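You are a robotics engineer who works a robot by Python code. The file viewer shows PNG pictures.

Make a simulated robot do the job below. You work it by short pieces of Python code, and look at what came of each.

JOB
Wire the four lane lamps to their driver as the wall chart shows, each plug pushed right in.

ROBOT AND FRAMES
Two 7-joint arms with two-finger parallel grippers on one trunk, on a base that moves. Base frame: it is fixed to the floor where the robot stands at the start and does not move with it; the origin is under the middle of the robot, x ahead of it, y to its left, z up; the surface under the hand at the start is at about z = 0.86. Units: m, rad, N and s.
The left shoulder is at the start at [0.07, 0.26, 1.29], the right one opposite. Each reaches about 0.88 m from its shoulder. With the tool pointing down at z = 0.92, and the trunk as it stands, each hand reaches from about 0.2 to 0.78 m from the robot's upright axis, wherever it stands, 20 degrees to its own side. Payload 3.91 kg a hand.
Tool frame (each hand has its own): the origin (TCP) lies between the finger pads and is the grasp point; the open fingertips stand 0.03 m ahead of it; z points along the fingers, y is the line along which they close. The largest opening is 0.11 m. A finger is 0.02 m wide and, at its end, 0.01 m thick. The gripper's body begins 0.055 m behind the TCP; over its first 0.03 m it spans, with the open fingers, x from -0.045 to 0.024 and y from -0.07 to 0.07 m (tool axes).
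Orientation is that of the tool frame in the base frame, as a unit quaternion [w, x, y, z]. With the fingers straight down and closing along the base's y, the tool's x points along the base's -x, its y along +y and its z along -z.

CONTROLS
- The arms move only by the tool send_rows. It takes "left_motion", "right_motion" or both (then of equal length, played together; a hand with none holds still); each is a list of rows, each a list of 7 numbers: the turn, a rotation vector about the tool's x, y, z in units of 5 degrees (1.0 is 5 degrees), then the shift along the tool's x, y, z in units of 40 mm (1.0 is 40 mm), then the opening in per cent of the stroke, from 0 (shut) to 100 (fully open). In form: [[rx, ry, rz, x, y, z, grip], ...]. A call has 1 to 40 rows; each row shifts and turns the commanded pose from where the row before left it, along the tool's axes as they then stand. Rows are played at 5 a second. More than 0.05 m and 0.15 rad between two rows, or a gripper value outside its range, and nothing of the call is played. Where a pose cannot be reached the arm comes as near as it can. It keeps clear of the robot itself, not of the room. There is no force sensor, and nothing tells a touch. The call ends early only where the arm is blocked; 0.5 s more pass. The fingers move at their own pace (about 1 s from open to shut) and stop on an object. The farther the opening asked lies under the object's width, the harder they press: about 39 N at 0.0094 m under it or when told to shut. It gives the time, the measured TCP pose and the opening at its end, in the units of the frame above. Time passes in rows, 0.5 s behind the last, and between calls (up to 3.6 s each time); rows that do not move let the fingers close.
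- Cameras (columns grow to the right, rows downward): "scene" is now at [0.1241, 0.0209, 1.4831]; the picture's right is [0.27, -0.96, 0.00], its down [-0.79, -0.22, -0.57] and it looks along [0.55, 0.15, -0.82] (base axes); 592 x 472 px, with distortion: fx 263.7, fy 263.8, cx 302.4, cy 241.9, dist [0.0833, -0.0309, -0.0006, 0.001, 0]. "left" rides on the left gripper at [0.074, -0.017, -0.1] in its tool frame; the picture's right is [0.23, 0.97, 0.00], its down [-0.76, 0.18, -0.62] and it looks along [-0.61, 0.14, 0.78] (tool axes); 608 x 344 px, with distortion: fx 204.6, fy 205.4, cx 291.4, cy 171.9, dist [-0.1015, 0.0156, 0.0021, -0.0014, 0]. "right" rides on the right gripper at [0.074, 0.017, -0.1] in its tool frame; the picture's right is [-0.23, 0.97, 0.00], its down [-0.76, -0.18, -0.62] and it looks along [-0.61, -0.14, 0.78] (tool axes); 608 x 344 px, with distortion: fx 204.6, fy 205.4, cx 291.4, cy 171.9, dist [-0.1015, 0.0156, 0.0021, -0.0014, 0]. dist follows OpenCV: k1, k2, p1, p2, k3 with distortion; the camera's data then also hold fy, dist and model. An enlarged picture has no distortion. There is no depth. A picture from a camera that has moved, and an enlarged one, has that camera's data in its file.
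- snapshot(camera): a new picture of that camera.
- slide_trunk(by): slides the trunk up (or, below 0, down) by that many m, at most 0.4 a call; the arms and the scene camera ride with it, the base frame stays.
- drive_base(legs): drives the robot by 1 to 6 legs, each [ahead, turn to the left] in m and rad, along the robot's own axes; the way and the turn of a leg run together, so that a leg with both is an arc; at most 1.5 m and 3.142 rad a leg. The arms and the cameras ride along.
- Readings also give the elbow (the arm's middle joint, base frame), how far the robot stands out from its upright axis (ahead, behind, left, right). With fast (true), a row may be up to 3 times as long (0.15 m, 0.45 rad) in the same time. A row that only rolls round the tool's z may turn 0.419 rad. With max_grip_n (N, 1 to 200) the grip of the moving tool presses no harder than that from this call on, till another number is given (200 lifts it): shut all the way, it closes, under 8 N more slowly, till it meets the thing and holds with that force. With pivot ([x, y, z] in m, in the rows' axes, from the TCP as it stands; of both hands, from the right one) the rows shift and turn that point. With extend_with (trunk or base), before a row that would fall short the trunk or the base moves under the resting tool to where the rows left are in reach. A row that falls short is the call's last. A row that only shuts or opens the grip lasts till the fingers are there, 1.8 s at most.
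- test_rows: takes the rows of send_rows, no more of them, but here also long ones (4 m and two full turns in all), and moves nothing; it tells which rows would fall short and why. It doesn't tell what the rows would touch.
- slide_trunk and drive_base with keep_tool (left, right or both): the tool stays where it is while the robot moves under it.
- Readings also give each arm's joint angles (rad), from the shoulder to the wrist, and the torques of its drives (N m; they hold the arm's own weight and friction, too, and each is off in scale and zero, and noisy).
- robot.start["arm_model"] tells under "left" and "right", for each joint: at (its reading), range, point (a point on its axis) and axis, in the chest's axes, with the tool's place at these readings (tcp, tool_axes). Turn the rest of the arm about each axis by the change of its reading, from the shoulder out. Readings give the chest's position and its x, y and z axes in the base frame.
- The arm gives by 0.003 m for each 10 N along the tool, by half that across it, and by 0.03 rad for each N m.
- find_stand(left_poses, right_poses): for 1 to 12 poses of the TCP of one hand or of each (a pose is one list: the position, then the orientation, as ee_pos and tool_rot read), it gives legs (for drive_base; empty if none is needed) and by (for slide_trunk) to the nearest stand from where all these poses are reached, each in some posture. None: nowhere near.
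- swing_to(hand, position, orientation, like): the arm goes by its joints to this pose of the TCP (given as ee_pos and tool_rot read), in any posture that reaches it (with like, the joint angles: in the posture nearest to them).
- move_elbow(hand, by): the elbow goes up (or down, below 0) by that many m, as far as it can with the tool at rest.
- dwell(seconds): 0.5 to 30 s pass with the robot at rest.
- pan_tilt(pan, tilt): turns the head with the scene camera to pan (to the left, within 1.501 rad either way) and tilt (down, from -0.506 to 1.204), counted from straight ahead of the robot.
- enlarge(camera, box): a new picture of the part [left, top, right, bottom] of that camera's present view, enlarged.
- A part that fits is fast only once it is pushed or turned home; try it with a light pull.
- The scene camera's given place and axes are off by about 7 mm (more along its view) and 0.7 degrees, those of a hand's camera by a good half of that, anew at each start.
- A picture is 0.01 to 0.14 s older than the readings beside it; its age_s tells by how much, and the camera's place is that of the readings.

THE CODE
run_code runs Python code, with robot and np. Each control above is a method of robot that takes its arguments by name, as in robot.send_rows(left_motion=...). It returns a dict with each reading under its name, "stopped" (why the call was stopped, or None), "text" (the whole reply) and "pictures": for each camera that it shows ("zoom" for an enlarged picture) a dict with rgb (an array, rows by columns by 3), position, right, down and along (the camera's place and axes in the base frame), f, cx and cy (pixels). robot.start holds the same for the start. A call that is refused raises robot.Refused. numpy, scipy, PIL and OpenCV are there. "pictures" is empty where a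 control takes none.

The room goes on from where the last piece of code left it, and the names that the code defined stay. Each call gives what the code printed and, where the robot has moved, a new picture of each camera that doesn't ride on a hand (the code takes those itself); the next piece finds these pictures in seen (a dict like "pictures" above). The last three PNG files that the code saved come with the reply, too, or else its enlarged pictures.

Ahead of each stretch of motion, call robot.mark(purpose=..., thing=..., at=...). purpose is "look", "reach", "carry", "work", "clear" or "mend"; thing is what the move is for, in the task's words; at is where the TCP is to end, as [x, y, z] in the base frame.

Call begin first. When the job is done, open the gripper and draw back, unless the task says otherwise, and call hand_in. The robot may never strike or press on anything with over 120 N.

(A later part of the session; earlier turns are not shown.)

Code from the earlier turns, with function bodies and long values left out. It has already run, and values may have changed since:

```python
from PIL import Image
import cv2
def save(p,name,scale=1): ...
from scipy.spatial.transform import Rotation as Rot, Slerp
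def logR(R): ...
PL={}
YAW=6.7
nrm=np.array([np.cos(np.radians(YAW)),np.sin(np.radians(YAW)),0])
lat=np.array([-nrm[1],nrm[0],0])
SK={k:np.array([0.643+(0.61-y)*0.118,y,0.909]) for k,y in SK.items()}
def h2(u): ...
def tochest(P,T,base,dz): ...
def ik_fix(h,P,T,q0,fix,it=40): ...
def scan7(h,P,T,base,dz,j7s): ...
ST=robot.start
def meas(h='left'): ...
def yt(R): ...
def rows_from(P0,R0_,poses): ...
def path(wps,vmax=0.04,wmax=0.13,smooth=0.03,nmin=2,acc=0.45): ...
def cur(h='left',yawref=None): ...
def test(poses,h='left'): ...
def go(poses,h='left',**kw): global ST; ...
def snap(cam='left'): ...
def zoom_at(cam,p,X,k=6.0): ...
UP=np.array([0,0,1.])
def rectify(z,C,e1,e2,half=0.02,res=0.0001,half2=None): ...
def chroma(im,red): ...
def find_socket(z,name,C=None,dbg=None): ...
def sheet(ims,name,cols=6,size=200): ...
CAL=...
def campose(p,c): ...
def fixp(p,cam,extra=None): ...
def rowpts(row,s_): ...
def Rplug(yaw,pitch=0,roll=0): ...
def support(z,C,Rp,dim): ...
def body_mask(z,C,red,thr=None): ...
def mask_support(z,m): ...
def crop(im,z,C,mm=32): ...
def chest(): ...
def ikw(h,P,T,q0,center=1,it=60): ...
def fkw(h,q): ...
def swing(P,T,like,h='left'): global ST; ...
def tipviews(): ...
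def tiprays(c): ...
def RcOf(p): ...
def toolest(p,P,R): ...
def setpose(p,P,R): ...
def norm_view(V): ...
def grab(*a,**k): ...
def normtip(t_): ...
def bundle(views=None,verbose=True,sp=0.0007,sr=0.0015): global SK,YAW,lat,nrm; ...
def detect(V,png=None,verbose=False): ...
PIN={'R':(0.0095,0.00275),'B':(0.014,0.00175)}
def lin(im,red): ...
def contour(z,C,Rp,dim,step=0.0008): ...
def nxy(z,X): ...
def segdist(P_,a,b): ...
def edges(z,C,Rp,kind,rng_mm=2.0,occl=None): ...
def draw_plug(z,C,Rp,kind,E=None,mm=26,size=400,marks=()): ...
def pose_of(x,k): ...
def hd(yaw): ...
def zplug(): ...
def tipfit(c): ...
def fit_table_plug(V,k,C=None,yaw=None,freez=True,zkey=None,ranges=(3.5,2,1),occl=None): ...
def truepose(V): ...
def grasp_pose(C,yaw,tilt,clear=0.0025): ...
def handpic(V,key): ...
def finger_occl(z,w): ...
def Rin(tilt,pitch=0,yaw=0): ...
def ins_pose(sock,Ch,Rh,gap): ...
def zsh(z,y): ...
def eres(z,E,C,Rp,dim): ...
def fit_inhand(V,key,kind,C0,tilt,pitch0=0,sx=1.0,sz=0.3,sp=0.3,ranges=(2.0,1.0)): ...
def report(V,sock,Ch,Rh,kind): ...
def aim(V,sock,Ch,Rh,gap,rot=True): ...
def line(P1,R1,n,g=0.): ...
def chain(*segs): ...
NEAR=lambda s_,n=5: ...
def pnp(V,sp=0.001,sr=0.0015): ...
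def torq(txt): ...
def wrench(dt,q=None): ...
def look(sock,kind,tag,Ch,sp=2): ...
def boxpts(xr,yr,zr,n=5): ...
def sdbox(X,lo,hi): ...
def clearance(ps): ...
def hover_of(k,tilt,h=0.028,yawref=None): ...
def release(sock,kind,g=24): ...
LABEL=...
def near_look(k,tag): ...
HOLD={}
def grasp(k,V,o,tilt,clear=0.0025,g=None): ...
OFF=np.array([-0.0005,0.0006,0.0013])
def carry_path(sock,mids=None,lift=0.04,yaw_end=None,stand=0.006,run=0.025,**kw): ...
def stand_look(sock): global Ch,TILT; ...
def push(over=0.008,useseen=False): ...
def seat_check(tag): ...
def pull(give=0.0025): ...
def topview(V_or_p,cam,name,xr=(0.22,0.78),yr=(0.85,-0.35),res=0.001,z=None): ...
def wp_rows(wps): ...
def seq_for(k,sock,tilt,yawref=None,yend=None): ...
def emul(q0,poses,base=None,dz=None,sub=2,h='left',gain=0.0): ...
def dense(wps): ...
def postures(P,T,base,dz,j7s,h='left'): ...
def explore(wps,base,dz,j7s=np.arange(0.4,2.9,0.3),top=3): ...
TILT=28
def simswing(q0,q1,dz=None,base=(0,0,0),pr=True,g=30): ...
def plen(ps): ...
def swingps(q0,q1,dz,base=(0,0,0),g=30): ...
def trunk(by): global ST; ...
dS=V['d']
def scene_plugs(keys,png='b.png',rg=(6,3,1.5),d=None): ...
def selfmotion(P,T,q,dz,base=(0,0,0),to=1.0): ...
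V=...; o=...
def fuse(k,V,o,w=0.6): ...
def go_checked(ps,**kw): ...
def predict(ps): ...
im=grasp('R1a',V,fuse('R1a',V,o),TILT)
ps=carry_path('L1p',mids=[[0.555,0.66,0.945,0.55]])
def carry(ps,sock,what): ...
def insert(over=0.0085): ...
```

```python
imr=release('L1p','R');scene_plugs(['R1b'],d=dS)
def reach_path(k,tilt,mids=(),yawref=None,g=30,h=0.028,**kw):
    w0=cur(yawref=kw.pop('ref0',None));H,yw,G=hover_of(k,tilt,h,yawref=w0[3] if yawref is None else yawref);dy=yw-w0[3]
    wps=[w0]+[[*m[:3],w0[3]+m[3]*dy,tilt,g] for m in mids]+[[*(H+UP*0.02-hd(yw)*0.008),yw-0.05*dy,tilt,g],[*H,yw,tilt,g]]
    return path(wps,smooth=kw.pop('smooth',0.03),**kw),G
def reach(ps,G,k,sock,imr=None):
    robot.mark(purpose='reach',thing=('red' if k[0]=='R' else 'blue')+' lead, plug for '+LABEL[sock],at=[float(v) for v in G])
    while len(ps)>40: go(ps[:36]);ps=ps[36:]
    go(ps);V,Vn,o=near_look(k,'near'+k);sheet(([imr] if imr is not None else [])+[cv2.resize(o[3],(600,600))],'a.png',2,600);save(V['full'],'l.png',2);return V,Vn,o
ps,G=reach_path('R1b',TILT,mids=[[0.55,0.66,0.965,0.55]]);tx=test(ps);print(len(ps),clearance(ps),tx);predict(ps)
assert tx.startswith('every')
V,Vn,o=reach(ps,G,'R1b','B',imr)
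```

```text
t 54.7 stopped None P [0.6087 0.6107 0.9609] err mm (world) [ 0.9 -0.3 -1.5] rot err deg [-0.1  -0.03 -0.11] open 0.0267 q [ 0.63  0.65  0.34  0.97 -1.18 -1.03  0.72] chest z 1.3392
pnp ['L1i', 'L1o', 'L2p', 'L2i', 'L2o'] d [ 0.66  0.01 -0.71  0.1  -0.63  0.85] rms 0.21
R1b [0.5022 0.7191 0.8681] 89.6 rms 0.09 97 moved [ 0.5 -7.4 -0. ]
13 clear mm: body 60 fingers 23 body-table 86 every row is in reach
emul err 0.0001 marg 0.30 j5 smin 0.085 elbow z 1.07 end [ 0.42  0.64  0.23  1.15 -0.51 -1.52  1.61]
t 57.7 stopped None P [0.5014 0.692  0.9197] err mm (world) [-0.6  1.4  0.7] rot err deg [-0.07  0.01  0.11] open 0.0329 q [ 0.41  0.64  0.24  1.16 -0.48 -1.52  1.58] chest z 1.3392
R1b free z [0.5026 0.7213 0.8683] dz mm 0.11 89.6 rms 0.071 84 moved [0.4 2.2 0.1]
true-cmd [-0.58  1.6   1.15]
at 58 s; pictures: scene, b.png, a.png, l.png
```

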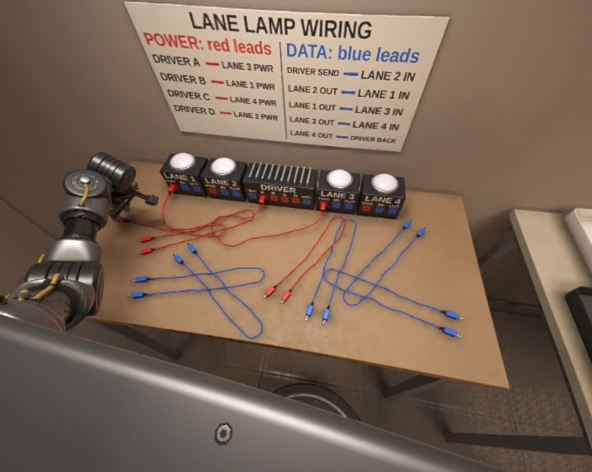

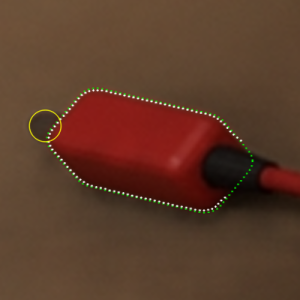

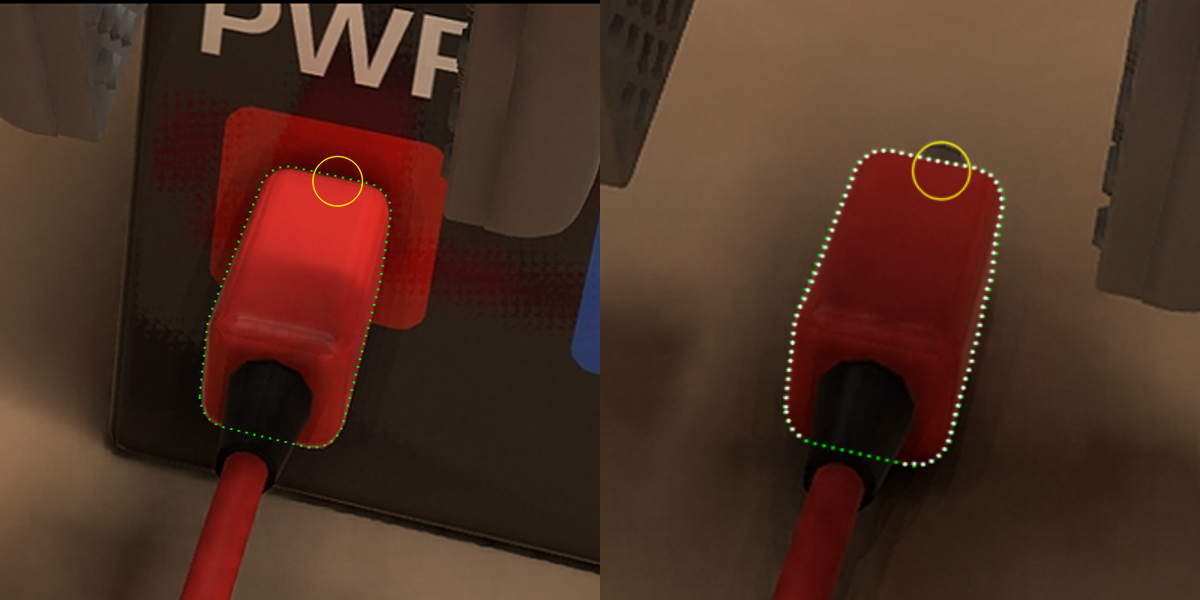

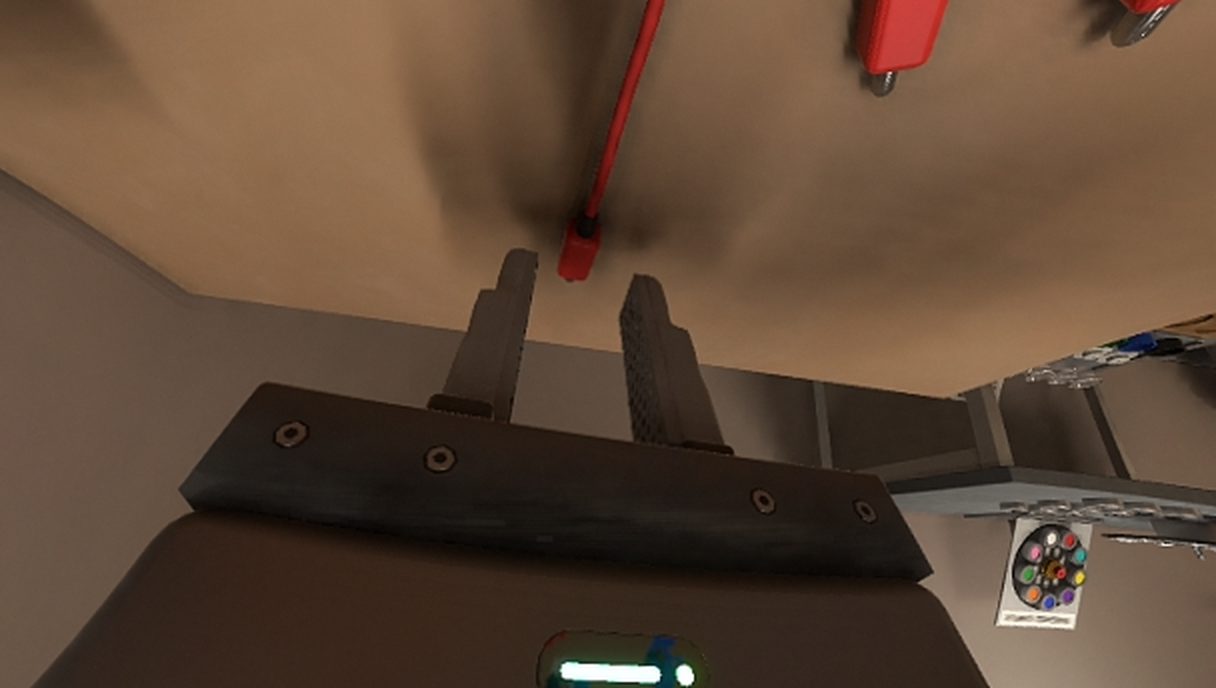

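```python
im=grasp('R1b',V,fuse('R1b',V,o,0.3),TILT,clear=0.002);Image.fromarray(im).save('a.png')
ps=carry_path('B',mids=[[0.535,0.62,0.975,0.35],[0.575,0.47,0.985,0.8],[0.595,0.33,0.965,0.95]],smooth=0.04);print(len(ps),clearance(ps),test(ps));o_=predict(ps)
```

```text
range seen-prior mm 1.68
t 59.8 stopped None P [0.5055 0.7046 0.8927] err mm (world) [ 2.4  0.6 -0.4] rot err deg [-0.07  0.01  0.03] open 0.0129 q [ 0.44  0.67  0.15  1.02 -0.43 -1.4   1.58] chest z 1.3394
C0 [-2.04  1.38 29.46]
in hand shift fwd/left/up mm, pitch, yaw [-0.56 -0.01 -0.2   0.06  0.05] med 0.043 n 45 C [-1.45 -0.01 29.37]
18 clear mm: body 43 fingers 22 body-table 73 every row is in reach
emul err 0.0001 marg 0.24 j5 smin 0.053 elbow z 1.01 end [ 0.54  0.22 -0.11  1.43 -1.01 -1.37  1.19]
at 60 s; pictures: scene, a.png
```

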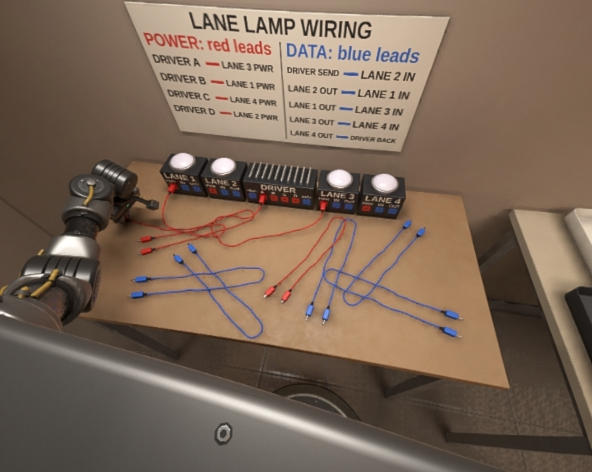

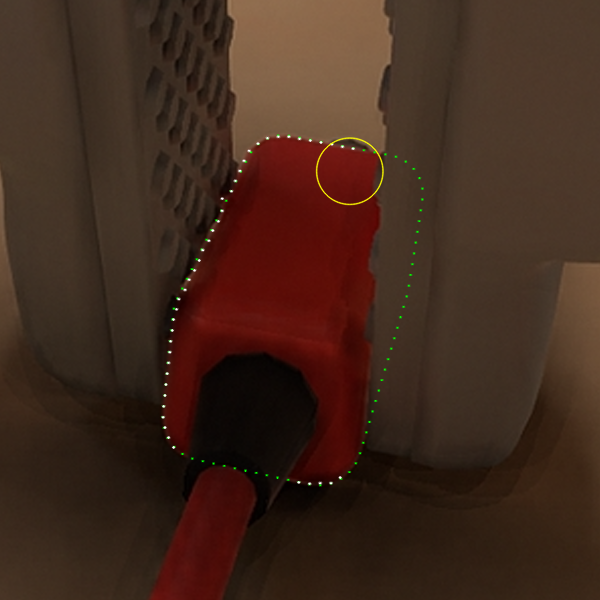

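```python
def tail(ps,n=5):
    B=np.column_stack([nrm,lat,UP]);print([tuple((B.T@(p[0]-ps[-1][0])*1e3).round(0).astype(int).tolist())+(int(round(yt(p[1])[0])),) for p in ps[-n-1:-1]])
def carry_path(sock,mids=None,lift=0.04,yaw_end=None,stand=0.006,run=0.012,**kw):
    kind=HOLD['kind'];Pi,Ri=ins_pose(sock,HOLD['Ch'],Rin(HOLD['tilt']),PIN[kind][0]+stand);Pi=Pi-OFF;ti=HOLD['tilt'];w0=cur(yawref=kw.pop('yawref',None))
    yi=YAW if yaw_end is None else yaw_end;dy=yi-w0[3];pre=Pi-nrm*run
    wps=[w0,[w0[0],w0[1],w0[2]+lift,w0[3]+0.04*dy,ti,0]]+[[*m[:3],w0[3]+m[3]*dy,ti,0] for m in (mids or [])]+[[*(pre-nrm*0.025+UP*0.022),yi-0.02*dy,ti,0],[*(pre-nrm*0.010+UP*0.002),yi,ti,0],[*pre,yi,ti,0]]
    ps=path(wps,smooth=kw.pop('smooth',0.03),**kw);R_=ps[-1][1]
    return ps+[(pre+nrm*run*0.6,R_,0.),(Pi,R_,0.)]
OFF=np.array([-0.0003,-0.0003,0.001])
ps=carry_path('B',mids=[[0.535,0.62,0.975,0.35],[0.575,0.47,0.985,0.8],[0.59,0.33,0.975,0.95]]);tail(ps,7);tx=test(ps);print(len(ps),clearance(ps),tx)
assert tx.startswith('every');carry(ps,'B','red')
```

```text
[(-45, 119, 53, 15), (-45, 80, 50, 11), (-42, 44, 41, 9), (-37, 10, 25, 8), (-23, 0, 7, 6), (-12, 0, 0, 6), (-5, 0, 0, 6)]
20 clear mm: body 43 fingers 22 body-table 73 every row is in reach
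t 64.3 stopped None P [0.6421 0.2711 0.9248] err mm (world) [ 0.8  1.  -0.7] rot err deg [ 0.23  0.19 -0.14] open 0.0129 q [ 0.52  0.2  -0.08  1.43 -0.96 -1.38  1.12] chest z 1.3402
pnp ['L1o', 'L2p', 'L2i', 'L2o', 'send', 'C', 'D', 'back', 'L3i'] d [-0.5   0.11 -0.1  -0.46  1.53  0.86] rms 0.27
in hand shift fwd/left/up mm, pitch, yaw [0.02 0.02 0.02 0.28 0.  ] med 0.059 n 36 C [-1.47  0.02 29.36]
tip (in,left,up) mm [-5.06  0.81 -2.04] front [-15.06   0.79  -2.05] yaw,pitch,roll [ 0.15  0.05 -0.22] true-cmd [ 0.7   0.51 -1.02]
at 64 s; pictures: scene, a.png, l.png
```

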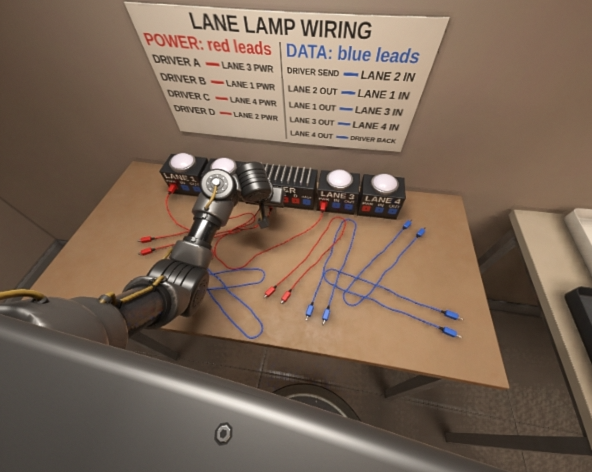

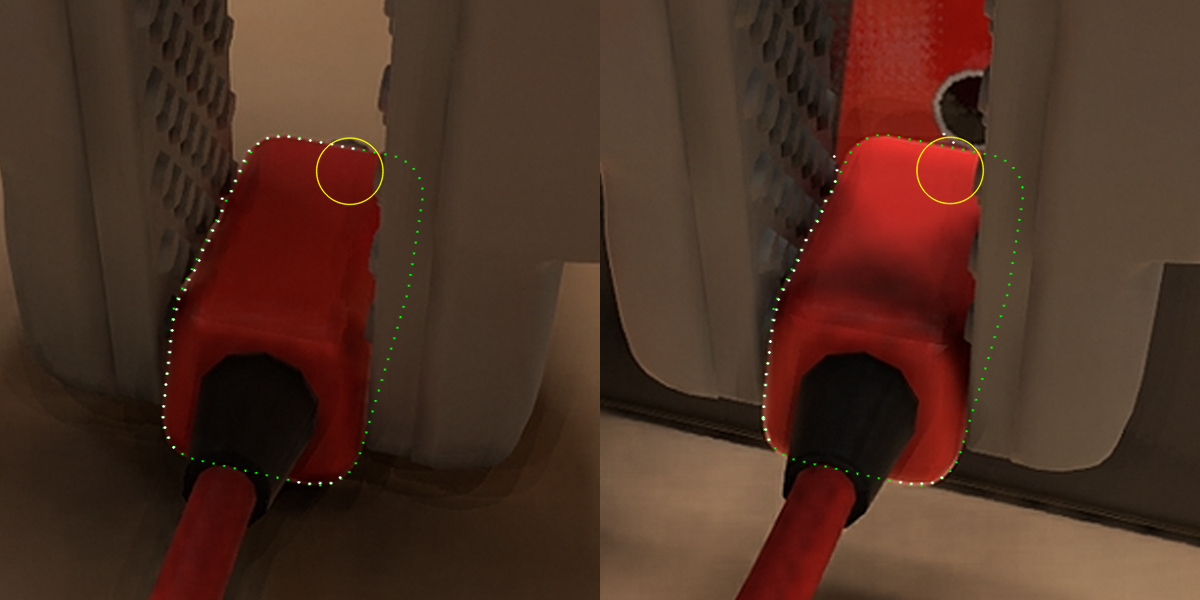

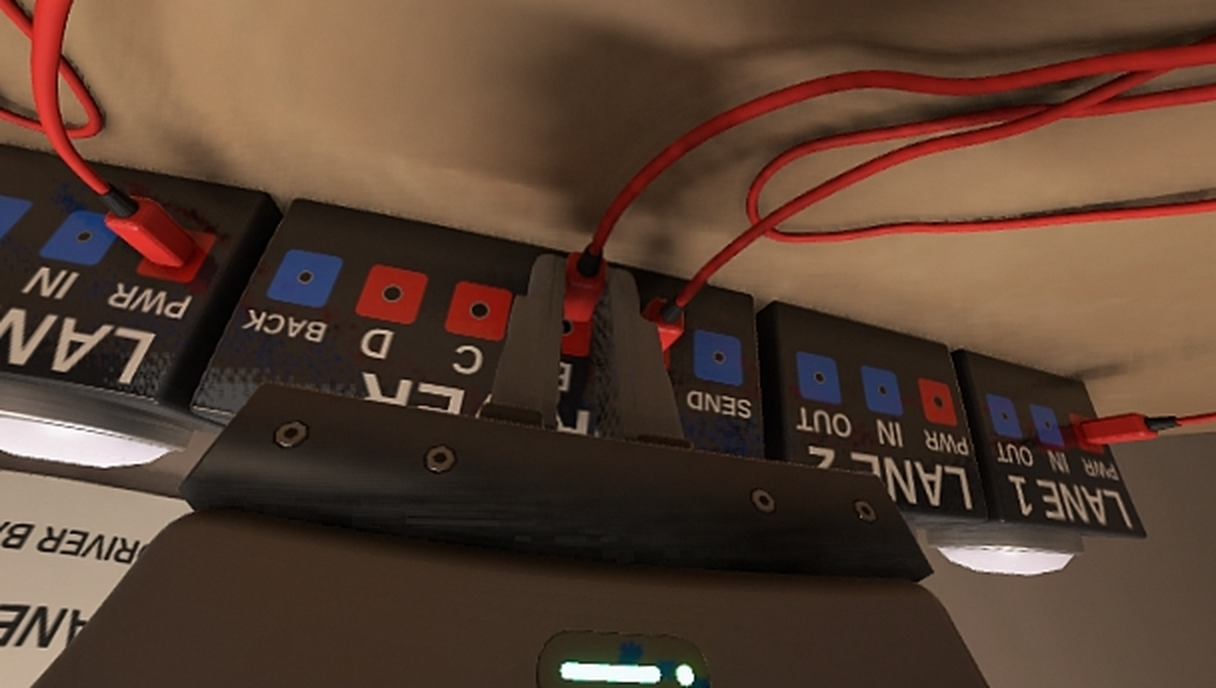

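```python
def closein(gap=0.001):
    sock,kind,V=HOLD['sock'],HOLD['kind'],HOLD['V']
    P1,R1=aim(V,sock,HOLD['Ch'],Rin(HOLD['tilt']),PIN[kind][0]+gap)
    robot.mark(purpose='work',thing='push plug into '+LABEL[sock],at=[float(v) for v in ins_pose(sock,HOLD['Ch'],Rin(HOLD['tilt']),0)[0]])
    go(chain((P1,R1,2,0)));stand_look(sock)
def tipnow():
    Pt,Rt=truepose(HOLD['V']);tip=Pt+Rt@(HOLD['Ch']+Rin(HOLD['tilt'])[:,0]*(0.014+PIN[HOLD['kind']][0]));return np.column_stack([nrm,lat,UP]).T@(tip-SK[HOLD['sock']])
def push(over=0.008,useseen=False):
    sock,kind,V=HOLD['sock'],HOLD['kind'],HOLD['V'];lp=PIN[kind][0]
    Ch_,Rh_=(HOLD['Ch2'],HOLD['Rh2']) if useseen else (HOLD['Ch2'],Rin(HOLD['tilt']))
    P1,R1=aim(V,sock,Ch_,Rh_,lp+0.002);P2,R2=aim(V,sock,Ch_,Rh_,lp-0.004);P3,R3=aim(V,sock,Ch_,Rh_,-over)
    robot.mark(purpose='work',thing='push plug into '+LABEL[sock],at=[float(v) for v in ins_pose(sock,Ch_,Rh_,0)[0]])
    segs=[(P1,R1,2,0)] if tipnow()[0]<-0.003 else []
    go(chain(*segs,(P2,R2,2,0),(P3,R3,int(np.ceil((lp-0.004+over)/0.0036)),0)))
    return seat_check('in')
closein();print(tipnow())
if np.linalg.norm(tipnow()[1:])<0.001: print(insert())
```

```text
t 65.0 stopped None P [0.6455 0.2693 0.9275] err mm (world) [ 0.1 -0.5 -0. ] rot err deg [-0.05  0.05  0.32] open 0.0129 q [ 0.53  0.21 -0.1   1.43 -0.94 -1.37  1.11] chest z 1.3402
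pnp ['L1o', 'L2p', 'L2i', 'L2o', 'send', 'C', 'D', 'back', 'L3i'] d [ 0.19 -0.42  0.35  0.24 -0.34 -0.13] rms 0.21
in hand shift fwd/left/up mm, pitch, yaw [0.08 0.02 0.03 0.6  0.01] med 0.055 n 36 C [-1.53  0.02 29.38]
tip (in,left,up) mm [-1.21 -0.27  1.35] front [-11.21  -0.21   1.21] yaw,pitch,roll [-0.37  0.81  0.39] true-cmd [ 0.33  0.3  -0.1 ]
[-0.0013 -0.0003  0.0011]
at 65 s; pictures: scene, 550_zoom.png, 551_zoom.png, 553_zoom.png
```

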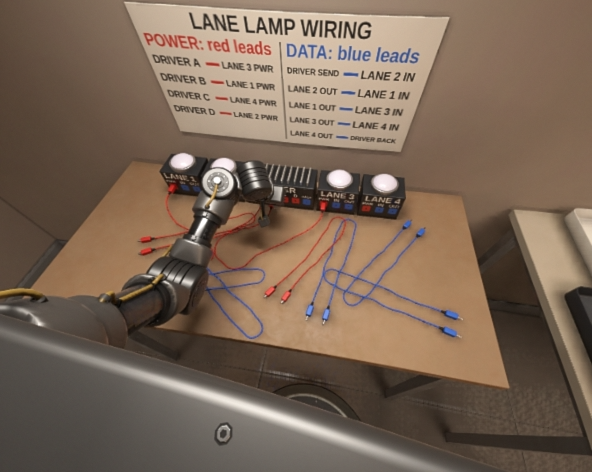

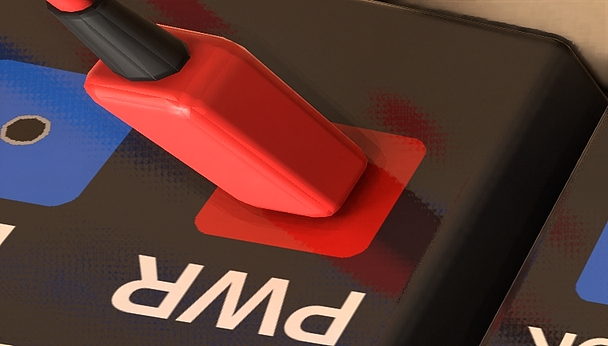

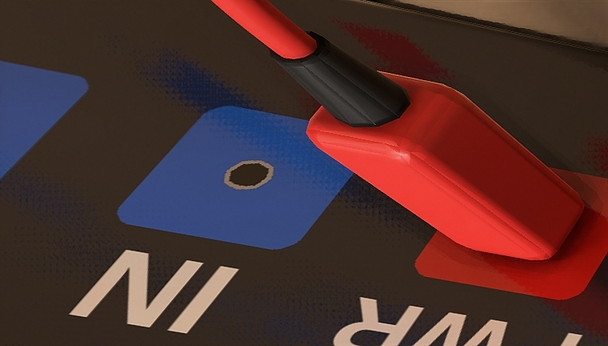

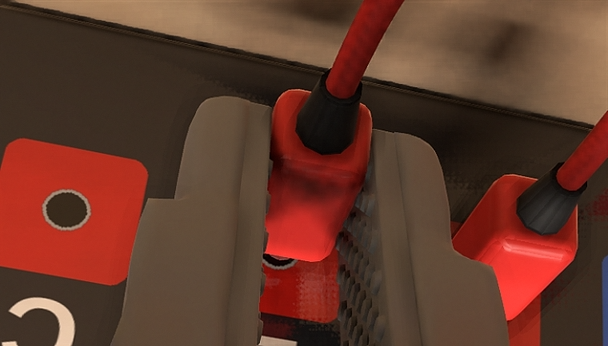

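```python
_aim=aim
GAIN=[1.0]
def aim(V,sock,Ch,Rh,gap,rot=True):
    Pt,Rt=truepose(V);Pd,Rd=ins_pose(sock,Ch,Rh,gap);Pc,Rc=V['cmd'];g=GAIN[0]
    rv=logR(Rd@Rt.T)*0.6;dR=Rot.from_rotvec(rv).as_matrix();tiph=Ch+Rh[:,0]*0.02
    e=(Pd+Rd@tiph)-(Pt+Rt@tiph);e=nrm*(e@nrm)+g*(e-nrm*(e@nrm))
    return Pc+Rc@tiph+e-dR@Rc@tiph,dR@Rc
GAIN[0]=0.75;print(insert())
```

```text
t 66.7 stopped None P [0.6578 0.2697 0.9267] err mm (world) [-7.3 -2.2 -0.1] rot err deg [-0.02  0.64  0.37] open 0.0129 q [ 0.58  0.22 -0.14  1.34 -0.9  -1.34  1.09] chest z 1.3409
force [17.8  0.4 -0. ]
pnp ['L2p', 'L2i', 'L2o', 'send', 'C', 'D', 'back', 'L3i'] d [ 0.48  0.48  0.66 -0.06  0.19 -0.92] rms 0.1
in hand shift fwd/left/up mm, pitch, yaw [-0.03  0.05  0.02  0.28  0.01] med 0.065 n 32 C [-1.43  0.04 29.34]
tip (in,left,up) mm [11.14 -0.05 -0.06] front [ 1.14 -0.01 -0.01] yaw,pitch,roll [-0.19 -0.29  0.09] true-cmd [-6.71  0.35 -0.12]
depth (ray-corrected) 1.12 give -6.7
t 67.6 stopped None P [0.6575 0.2697 0.9263] err mm (world) [ 2.1 -1.3 -0.5] rot err deg [ 0.15  0.07 -0.04] open 0.0129 q [ 0.56  0.22 -0.13  1.38 -0.9  -1.34  1.1 ] chest z 1.3408
force [-3.8 -0.2  2.3]
pnp ['L2p', 'L2i', 'L2o', 'send', 'C', 'D', 'back', 'L3i'] d [ 0.78  0.43  0.38 -0.25  0.23  0.69] rms 0.17
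in hand shift fwd/left/up mm, pitch, yaw [-0.06  0.05  0.01  0.25  0.01] med 0.066 n 31 C [-1.4   0.04 29.33]
tip (in,left,up) mm [11.1  -0.02 -0.01] front [ 1.1  -0.03 -0.07] yaw,pitch,roll [ 0.04  0.34 -0.12] true-cmd [ 2.7  0.3 -0.5]
after pull -0.04 mm
True
at 68 s; pictures: scene, a.png
```

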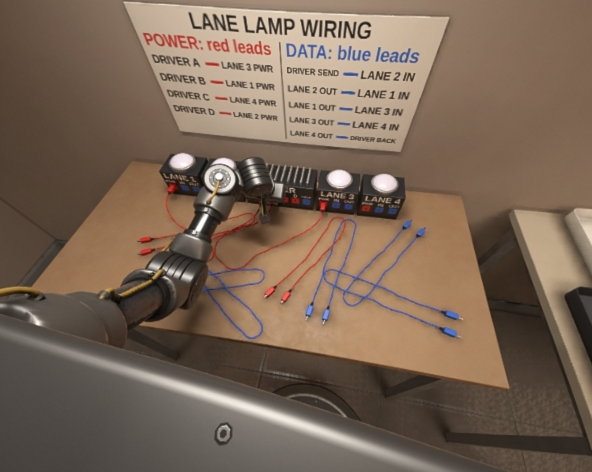

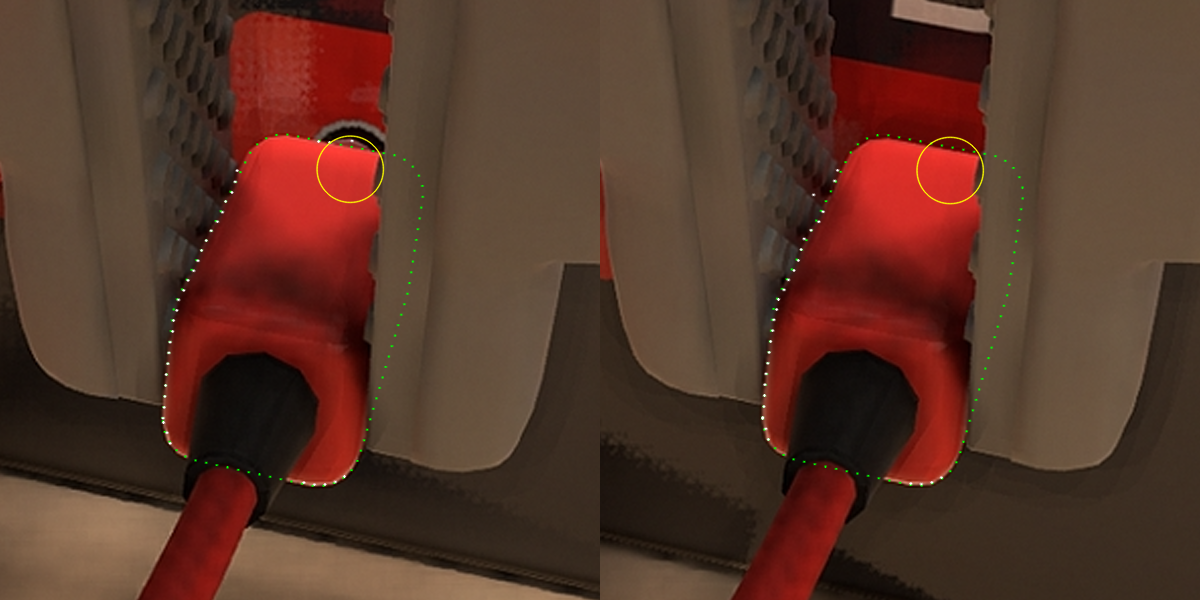

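```python
imr=release('B','R',g=22)
def scene_d():
    V=grab(SK,'scene','sc');detect(V);pnp(V,0.002,0.002);return V['d']
dS=scene_d();scene_plugs(['R2a','R2b'],d=dS)
TILT=25
q0=np.array(ST['left_joint angles']);w0=cur();w0[2]+=0.085
H,yw,G=hover_of('R2a',TILT)
wps=[w0,[0.54,0.45,0.99,50,TILT,30]]+seq_for('R2a','L2p',TILT)+seq_for('R2b','D',TILT)
q=q0
for a,b in zip(wps[:-1],wps[1:]):
    o_,w,m,sm=emul(q,dense([a,b]),(0,0,0),0.135);q=o_[-1,:7];print(np.round(b[:4],2),o_[-1].round(2),round(w,4),m.min().round(2),round(sm,3))
Image.fromarray(imr).save('a.png')
```

```text
t 69.1 stopped None P [0.6445 0.2709 0.9608] err mm (world) [ 1.   1.2 -1. ] rot err deg [ 0.17 -0.04 -0.05] open 0.0237 q [ 0.56  0.09  0.1   1.48 -1.09 -1.52  1.08] chest z 1.3403
pnp ['L2p', 'L2i', 'L2o', 'send', 'C', 'D', 'back', 'L3i', 'L3o'] d [ 0.19  0.48 -0.3  -0.23  0.09  0.47] rms 0.23
pnp ['L1i', 'C', 'D', 'back', 'L3i', 'L3o', 'L4p', 'L4i', 'L4o'] d [ 0.14  0.27 -0.18 -0.15 -0.2   0.15] rms 0.16
R2a [0.4522 0.6048 0.8681] 118.1 rms 0.08 103 moved [-1.1 -0.7  0. ]
R2b [0.4151 0.5789 0.8681] 127.5 rms 0.08 104 moved [-0.1  0.1  0. ]
[ 0.54  0.45  0.99 50.  ] [ 0.3   0.28  0.24  1.61 -0.85 -1.64  1.43  1.09] 0.0001 0.37 0.063
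[  0.46   0.58   0.94 118.09] [ 0.32  0.46  0.19  1.26 -0.36 -1.77  2.06  1.12] 0.0002 0.24 0.081
[  0.46   0.59   0.89 118.09] [ 0.32  0.49  0.12  1.11 -0.34 -1.61  2.09  1.12] 0.0001 0.26 0.104
[  0.46   0.59   0.94 118.09] [ 0.31  0.47  0.21  1.26 -0.38 -1.75  2.05  1.12] 0.0001 0.25 0.106
[0.59 0.47 0.94 5.83] [ 0.42  0.6  -0.11  1.23 -0.98 -0.89  1.08  1.15] 0.0001 0.26 0.082
[0.65 0.48 0.93 5.83] [ 0.62  0.54 -0.22  0.89 -0.8  -0.8   0.88  1.18] 0.0001 0.51 0.088
[0.63 0.48 0.96 5.83] [ 0.55  0.58 -0.13  1.1  -0.99 -0.9   1.04  1.17] 0.0 0.47 0.091
[  0.43   0.56   0.94 127.5 ] [ 0.25  0.4   0.27  1.39 -0.38 -1.89  2.2   1.1 ] 0.0002 0.12 0.081
[  0.42   0.57   0.89 127.5 ] [ 0.23  0.43  0.21  1.25 -0.36 -1.74  2.24  1.1 ] 0.0001 0.13 0.118
[  0.42   0.57   0.94 127.5 ] [ 0.23  0.41  0.29  1.39 -0.38 -1.88  2.19  1.1 ] 0.0001 0.13 0.12
[0.62 0.19 0.94 5.83] [ 0.6   0.29 -0.61  1.31 -0.86 -1.18  1.5   1.14] 0.0002 0.13 0.073
[0.67 0.2  0.93 5.83] [ 0.75  0.24 -0.72  1.   -0.69 -1.01  1.35  1.17] 0.0 0.63 0.089
[0.65 0.2  0.96 5.83] [ 0.69  0.26 -0.59  1.19 -0.89 -1.16  1.47  1.16] 0.0 0.57 0.093
at 69 s; pictures: scene, b.png, a.png
```

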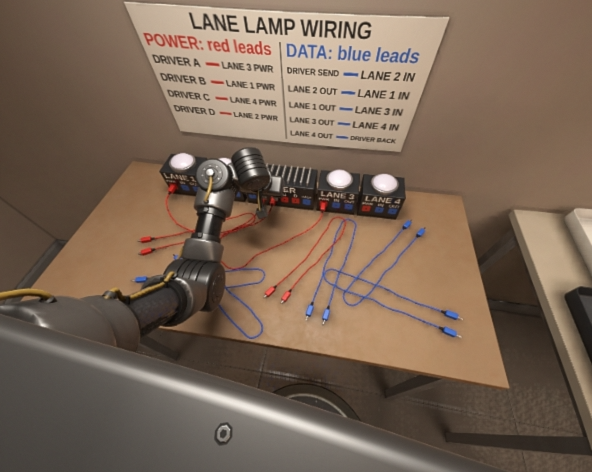

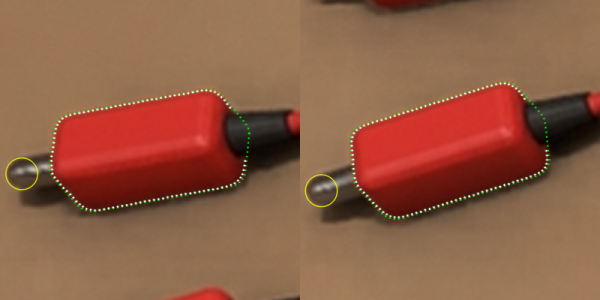

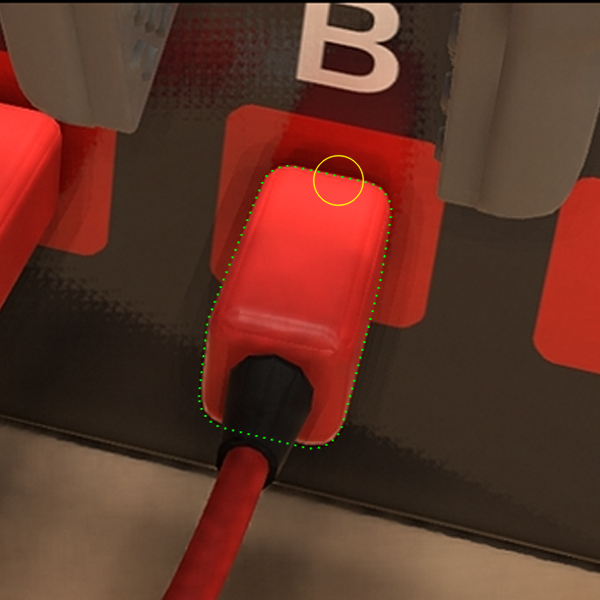

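```python
robot.mark(purpose='reach',thing='red lead, plug for LANE 2 PWR',at=[float(v) for v in G])
trunk(0.082)
ps,G=reach_path('R2a',TILT,mids=[[0.55,0.43,0.99,0.45]]);tx=test(ps);print(len(ps),clearance(ps),tx);predict(ps)
assert tx.startswith('every')
V,Vn,o=reach(ps,G,'R2a','L2p')
```

```text
trunk None [0.0003, 0.0004, 1.42] [-0.932, 0.008] err [ 1.2  0.8 -1.2]
17 clear mm: body 95 fingers 52 body-table 93 every row is in reach
emul err 0.0001 marg 0.24 j6 smin 0.061 elbow z 1.09 end [ 0.32  0.47  0.17  1.21 -0.4  -1.72  2.11]
t 74.6 stopped None P [0.4651 0.5845 0.9183] err mm (world) [ 0.7  2.5 -1.6] rot err deg [-0.15  0.03  0.03] open 0.033 q [ 0.32  0.47  0.14  1.21 -0.28 -1.71  2.02] chest z 1.4201
R2a free z [0.4521 0.6067 0.8675] dz mm -0.67 117.64 rms 0.057 86 moved [-0.2  1.9 -0.7]
true-cmd [ 0.77  2.94 -0.8 ]
at 75 s; pictures: scene, a.png, l.png
```

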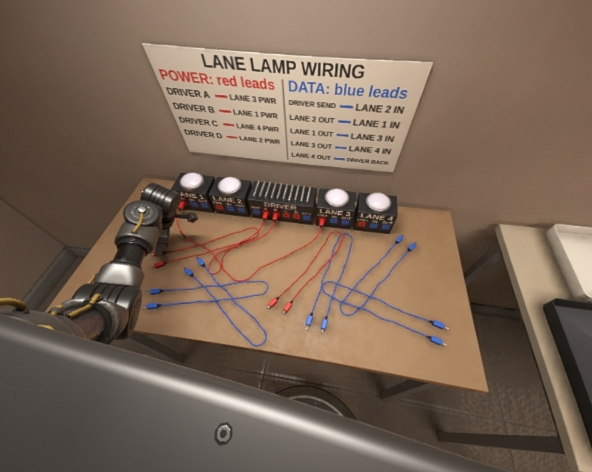

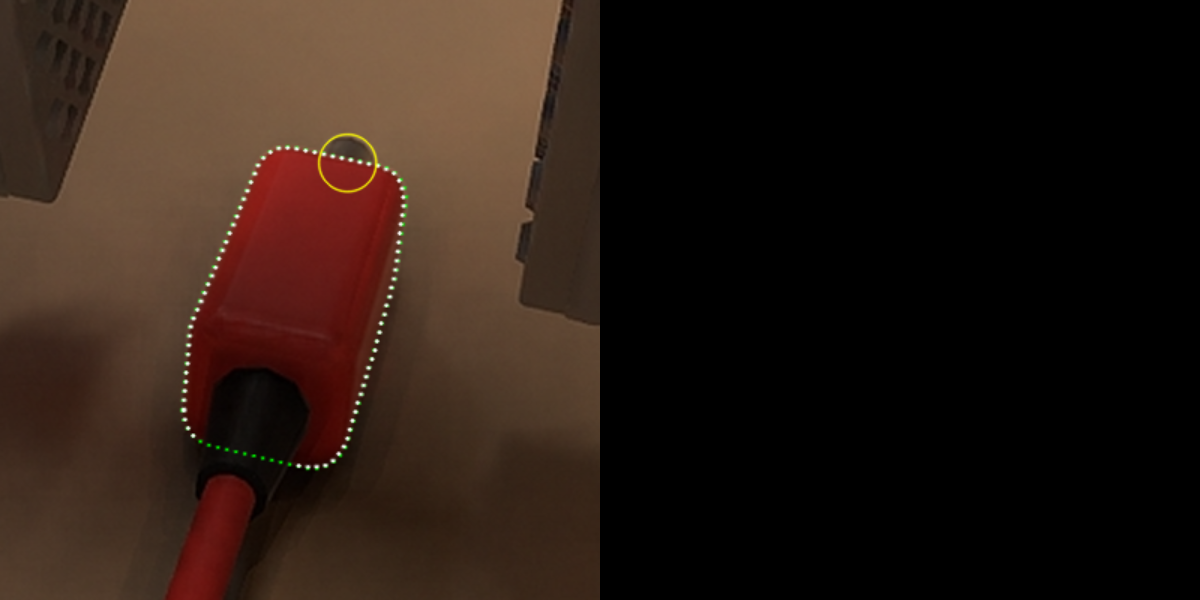

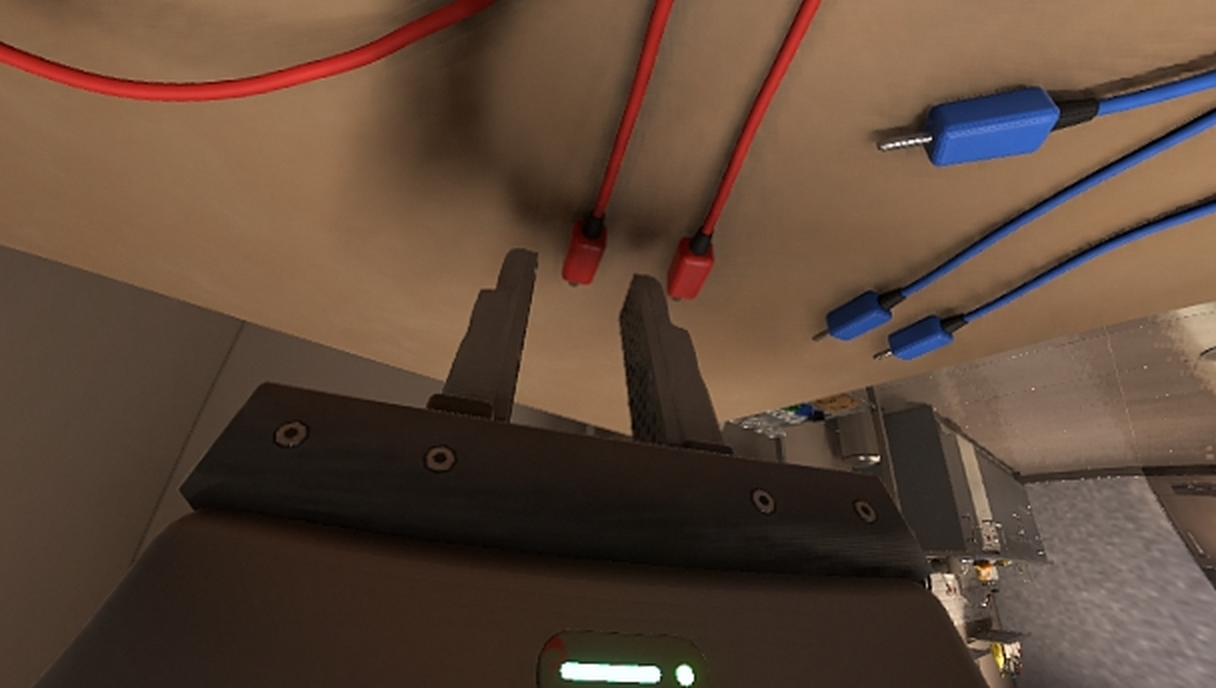

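```python
Vblue=grab({k:PL[k][0] for k in('B1b','B2a','B2b')},'left','blue',k=4);Vblue['d']=V['d']
im=grasp('R2a',V,fuse('R2a',V,o,0.3),TILT,clear=0.002)
ok=0.0115<ST['left_opening']<0.0145
OFF=np.array([0.0005,0.001,-0.0003])
ps=carry_path('L2p',mids=[[0.51,0.54,0.965,0.45]]);tail(ps,6);tx=test(ps);print(len(ps),clearance(ps),tx);predict(ps)
assert ok and tx.startswith('every');carry(ps,'L2p','red')
```

```text
range seen-prior mm 1.69
t 76.6 stopped None P [0.4607 0.593  0.8936] err mm (world) [ 2.7  2.  -0.9] rot err deg [-0.11  0.08  0.01] open 0.0129 q [ 0.32  0.48  0.12  1.12 -0.3  -1.62  2.05] chest z 1.4216
C0 [-2.24  0.69 29.96]
in hand shift fwd/left/up mm, pitch, yaw [ 0.53 -0.07 -0.19 -0.09 -0.03] med 0.085 n 45 C [-2.64 -0.07 30.35]
[(-55, 21, 26, 25), (-47, 12, 24, 17), (-38, 3, 21, 10), (-23, 0, 7, 6), (-12, 0, 0, 6), (-5, 0, 0, 6)]
20 clear mm: body 38 fingers 24 body-table 82 every row is in reach
emul err 0.0001 marg 0.29 j6 smin 0.073 elbow z 1.10 end [ 0.49  0.5  -0.02  1.07 -0.85 -0.94  0.83]
t 81.1 stopped None P [0.6199 0.4765 0.9275] err mm (world) [ 0.5  1.6 -0.4] rot err deg [ 0.21  0.03 -0.09] open 0.0129 q [ 0.5   0.52 -0.06  1.06 -0.87 -0.91  0.87] chest z 1.4214
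pnp ['L1i', 'L1o', 'L2i', 'L2o', 'send'] d [-0.15  0.26 -0.03 -0.11  0.51 -0.73] rms 0.21
in hand shift fwd/left/up mm, pitch, yaw [ 0.12 -0.03 -0.01 -0.04  0.01] med 0.073 n 37 C [-2.75 -0.1  30.41]
tip (in,left,up) mm [-5.79  0.9   0.28] front [-15.79   0.89   0.3 ] yaw,pitch,roll [ 0.05 -0.1  -0.3 ] true-cmd [0.71 1.98 0.04]
at 81 s; pictures: scene, a.png, l.png
```

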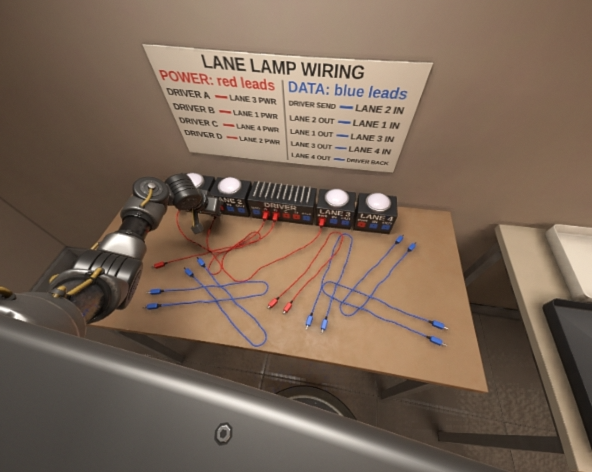

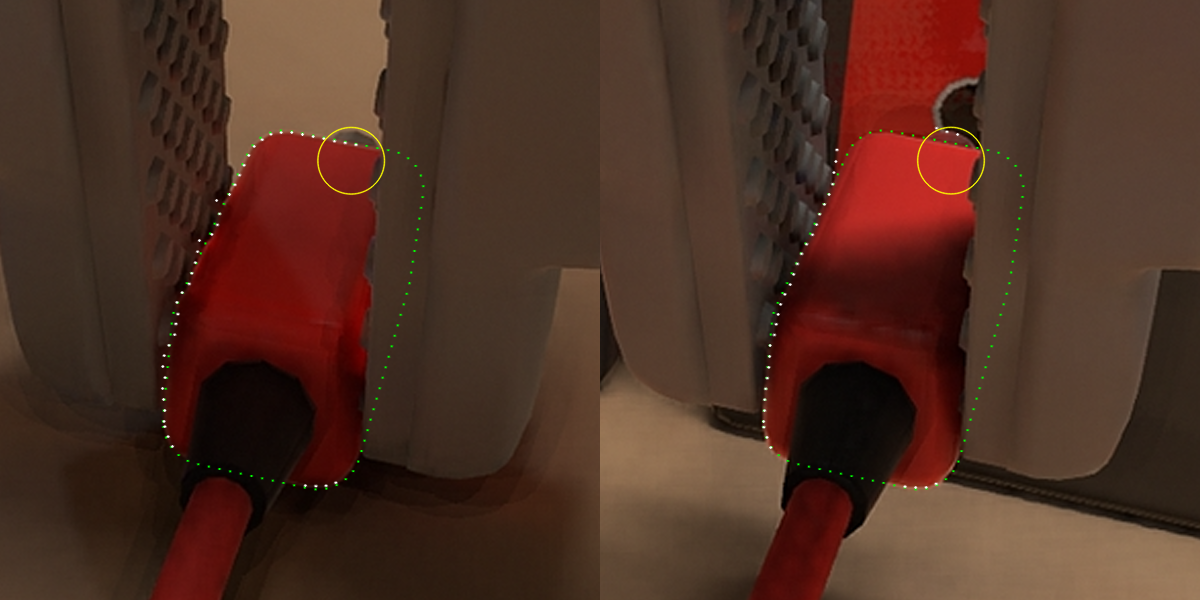

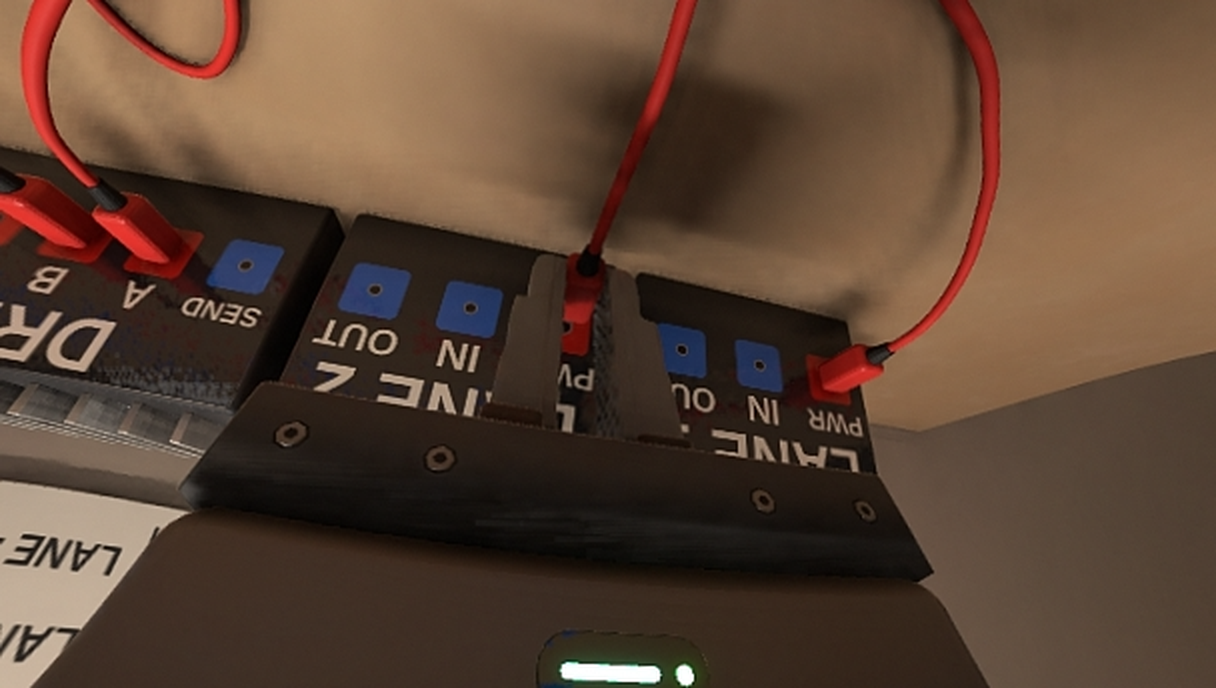

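```python
GAIN[0]=0.9
ok=insert()
if ok and HOLD['f'][0]>-0.3:
    imr=release('L2p','R');dS=scene_d();scene_plugs(['R2b'],d=dS);sheet([HOLD['im3'],imr],'a.png',2,600)
    save(robot.enlarge(camera='scene',box=[130,190,350,360])['pictures']['zoom'],'c.png',2)
```

```text
t 83.3 stopped None P [0.6376 0.4778 0.9269] err mm (world) [-6.1  1.3 -0.7] rot err deg [0.04 0.99 0.13] open 0.0129 q [ 0.58  0.51 -0.1   0.93 -0.82 -0.89  0.8 ] chest z 1.4215
force [15.5  1.3  0.7]
pnp ['L1i', 'L1o', 'L2i', 'L2o', 'send'] d [-0.27 -0.09 -0.42 -0.04  0.13  0.29] rms 0.11
in hand shift fwd/left/up mm, pitch, yaw [ 0.15 -0.02 -0.01 -0.04  0.01] med 0.095 n 32 C [-2.77 -0.1  30.42]
tip (in,left,up) mm [10.57 -0.16 -0.1 ] front [ 0.57 -0.13  0.07] yaw,pitch,roll [-0.17 -0.97  0.25] true-cmd [-6.95  1.71  0.57]
depth (ray-corrected) 0.73 give -6.9
t 84.3 stopped None P [0.6372 0.4776 0.9264] err mm (world) [ 3.4  2.1 -1.2] rot err deg [-0.07 -0.07 -0.09] open 0.0129 q [ 0.55  0.52 -0.09  0.98 -0.82 -0.89  0.82] chest z 1.4213
force [-1.9 -1.1  0.5]
pnp ['L1i', 'L1o', 'L2i', 'L2o', 'send'] d [ 0.05  0.43 -0.68 -0.11  0.31 -0.5 ] rms 0.18
in hand shift fwd/left/up mm, pitch, yaw [ 0.12 -0.01 -0.   -0.01  0.  ] med 0.068 n 32 C [-2.74 -0.08 30.4 ]
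tip (in,left,up) mm [10.52 -0.12  0.03] front [ 0.52 -0.14  0.02] yaw,pitch,roll [0.11 0.04 0.21] true-cmd [ 2.52  1.56 -0.  ]
after pull -0.05 mm
t 85.9 stopped None P [0.6229 0.4749 0.9599] err mm (world) [ 1.   0.7 -2.7] rot err deg [-0.13 -0.07 -0.04] open 0.0271 q [ 0.52  0.52  0.    1.13 -1.   -0.99  0.95] chest z 1.4213
pnp ['L1i', 'L1o', 'L2i', 'L2o', 'send', 'C'] d [-0.02  0.87 -0.06 -0.48 -0.37  1.54] rms 0.22
pnp ['L2i', 'L2o', 'send', 'C', 'D', 'back', 'L3i', 'L3o', 'L4p', 'L4i', 'L4o'] d [ 0.04  0.57 -0.51 -0.42 -0.25  0.25] rms 0.18
R2b [0.4154 0.579  0.8681] 127.1 rms 0.07 103 moved [0.4 0.1 0. ]
at 86 s; pictures: scene, b.png, a.png, c.png
```

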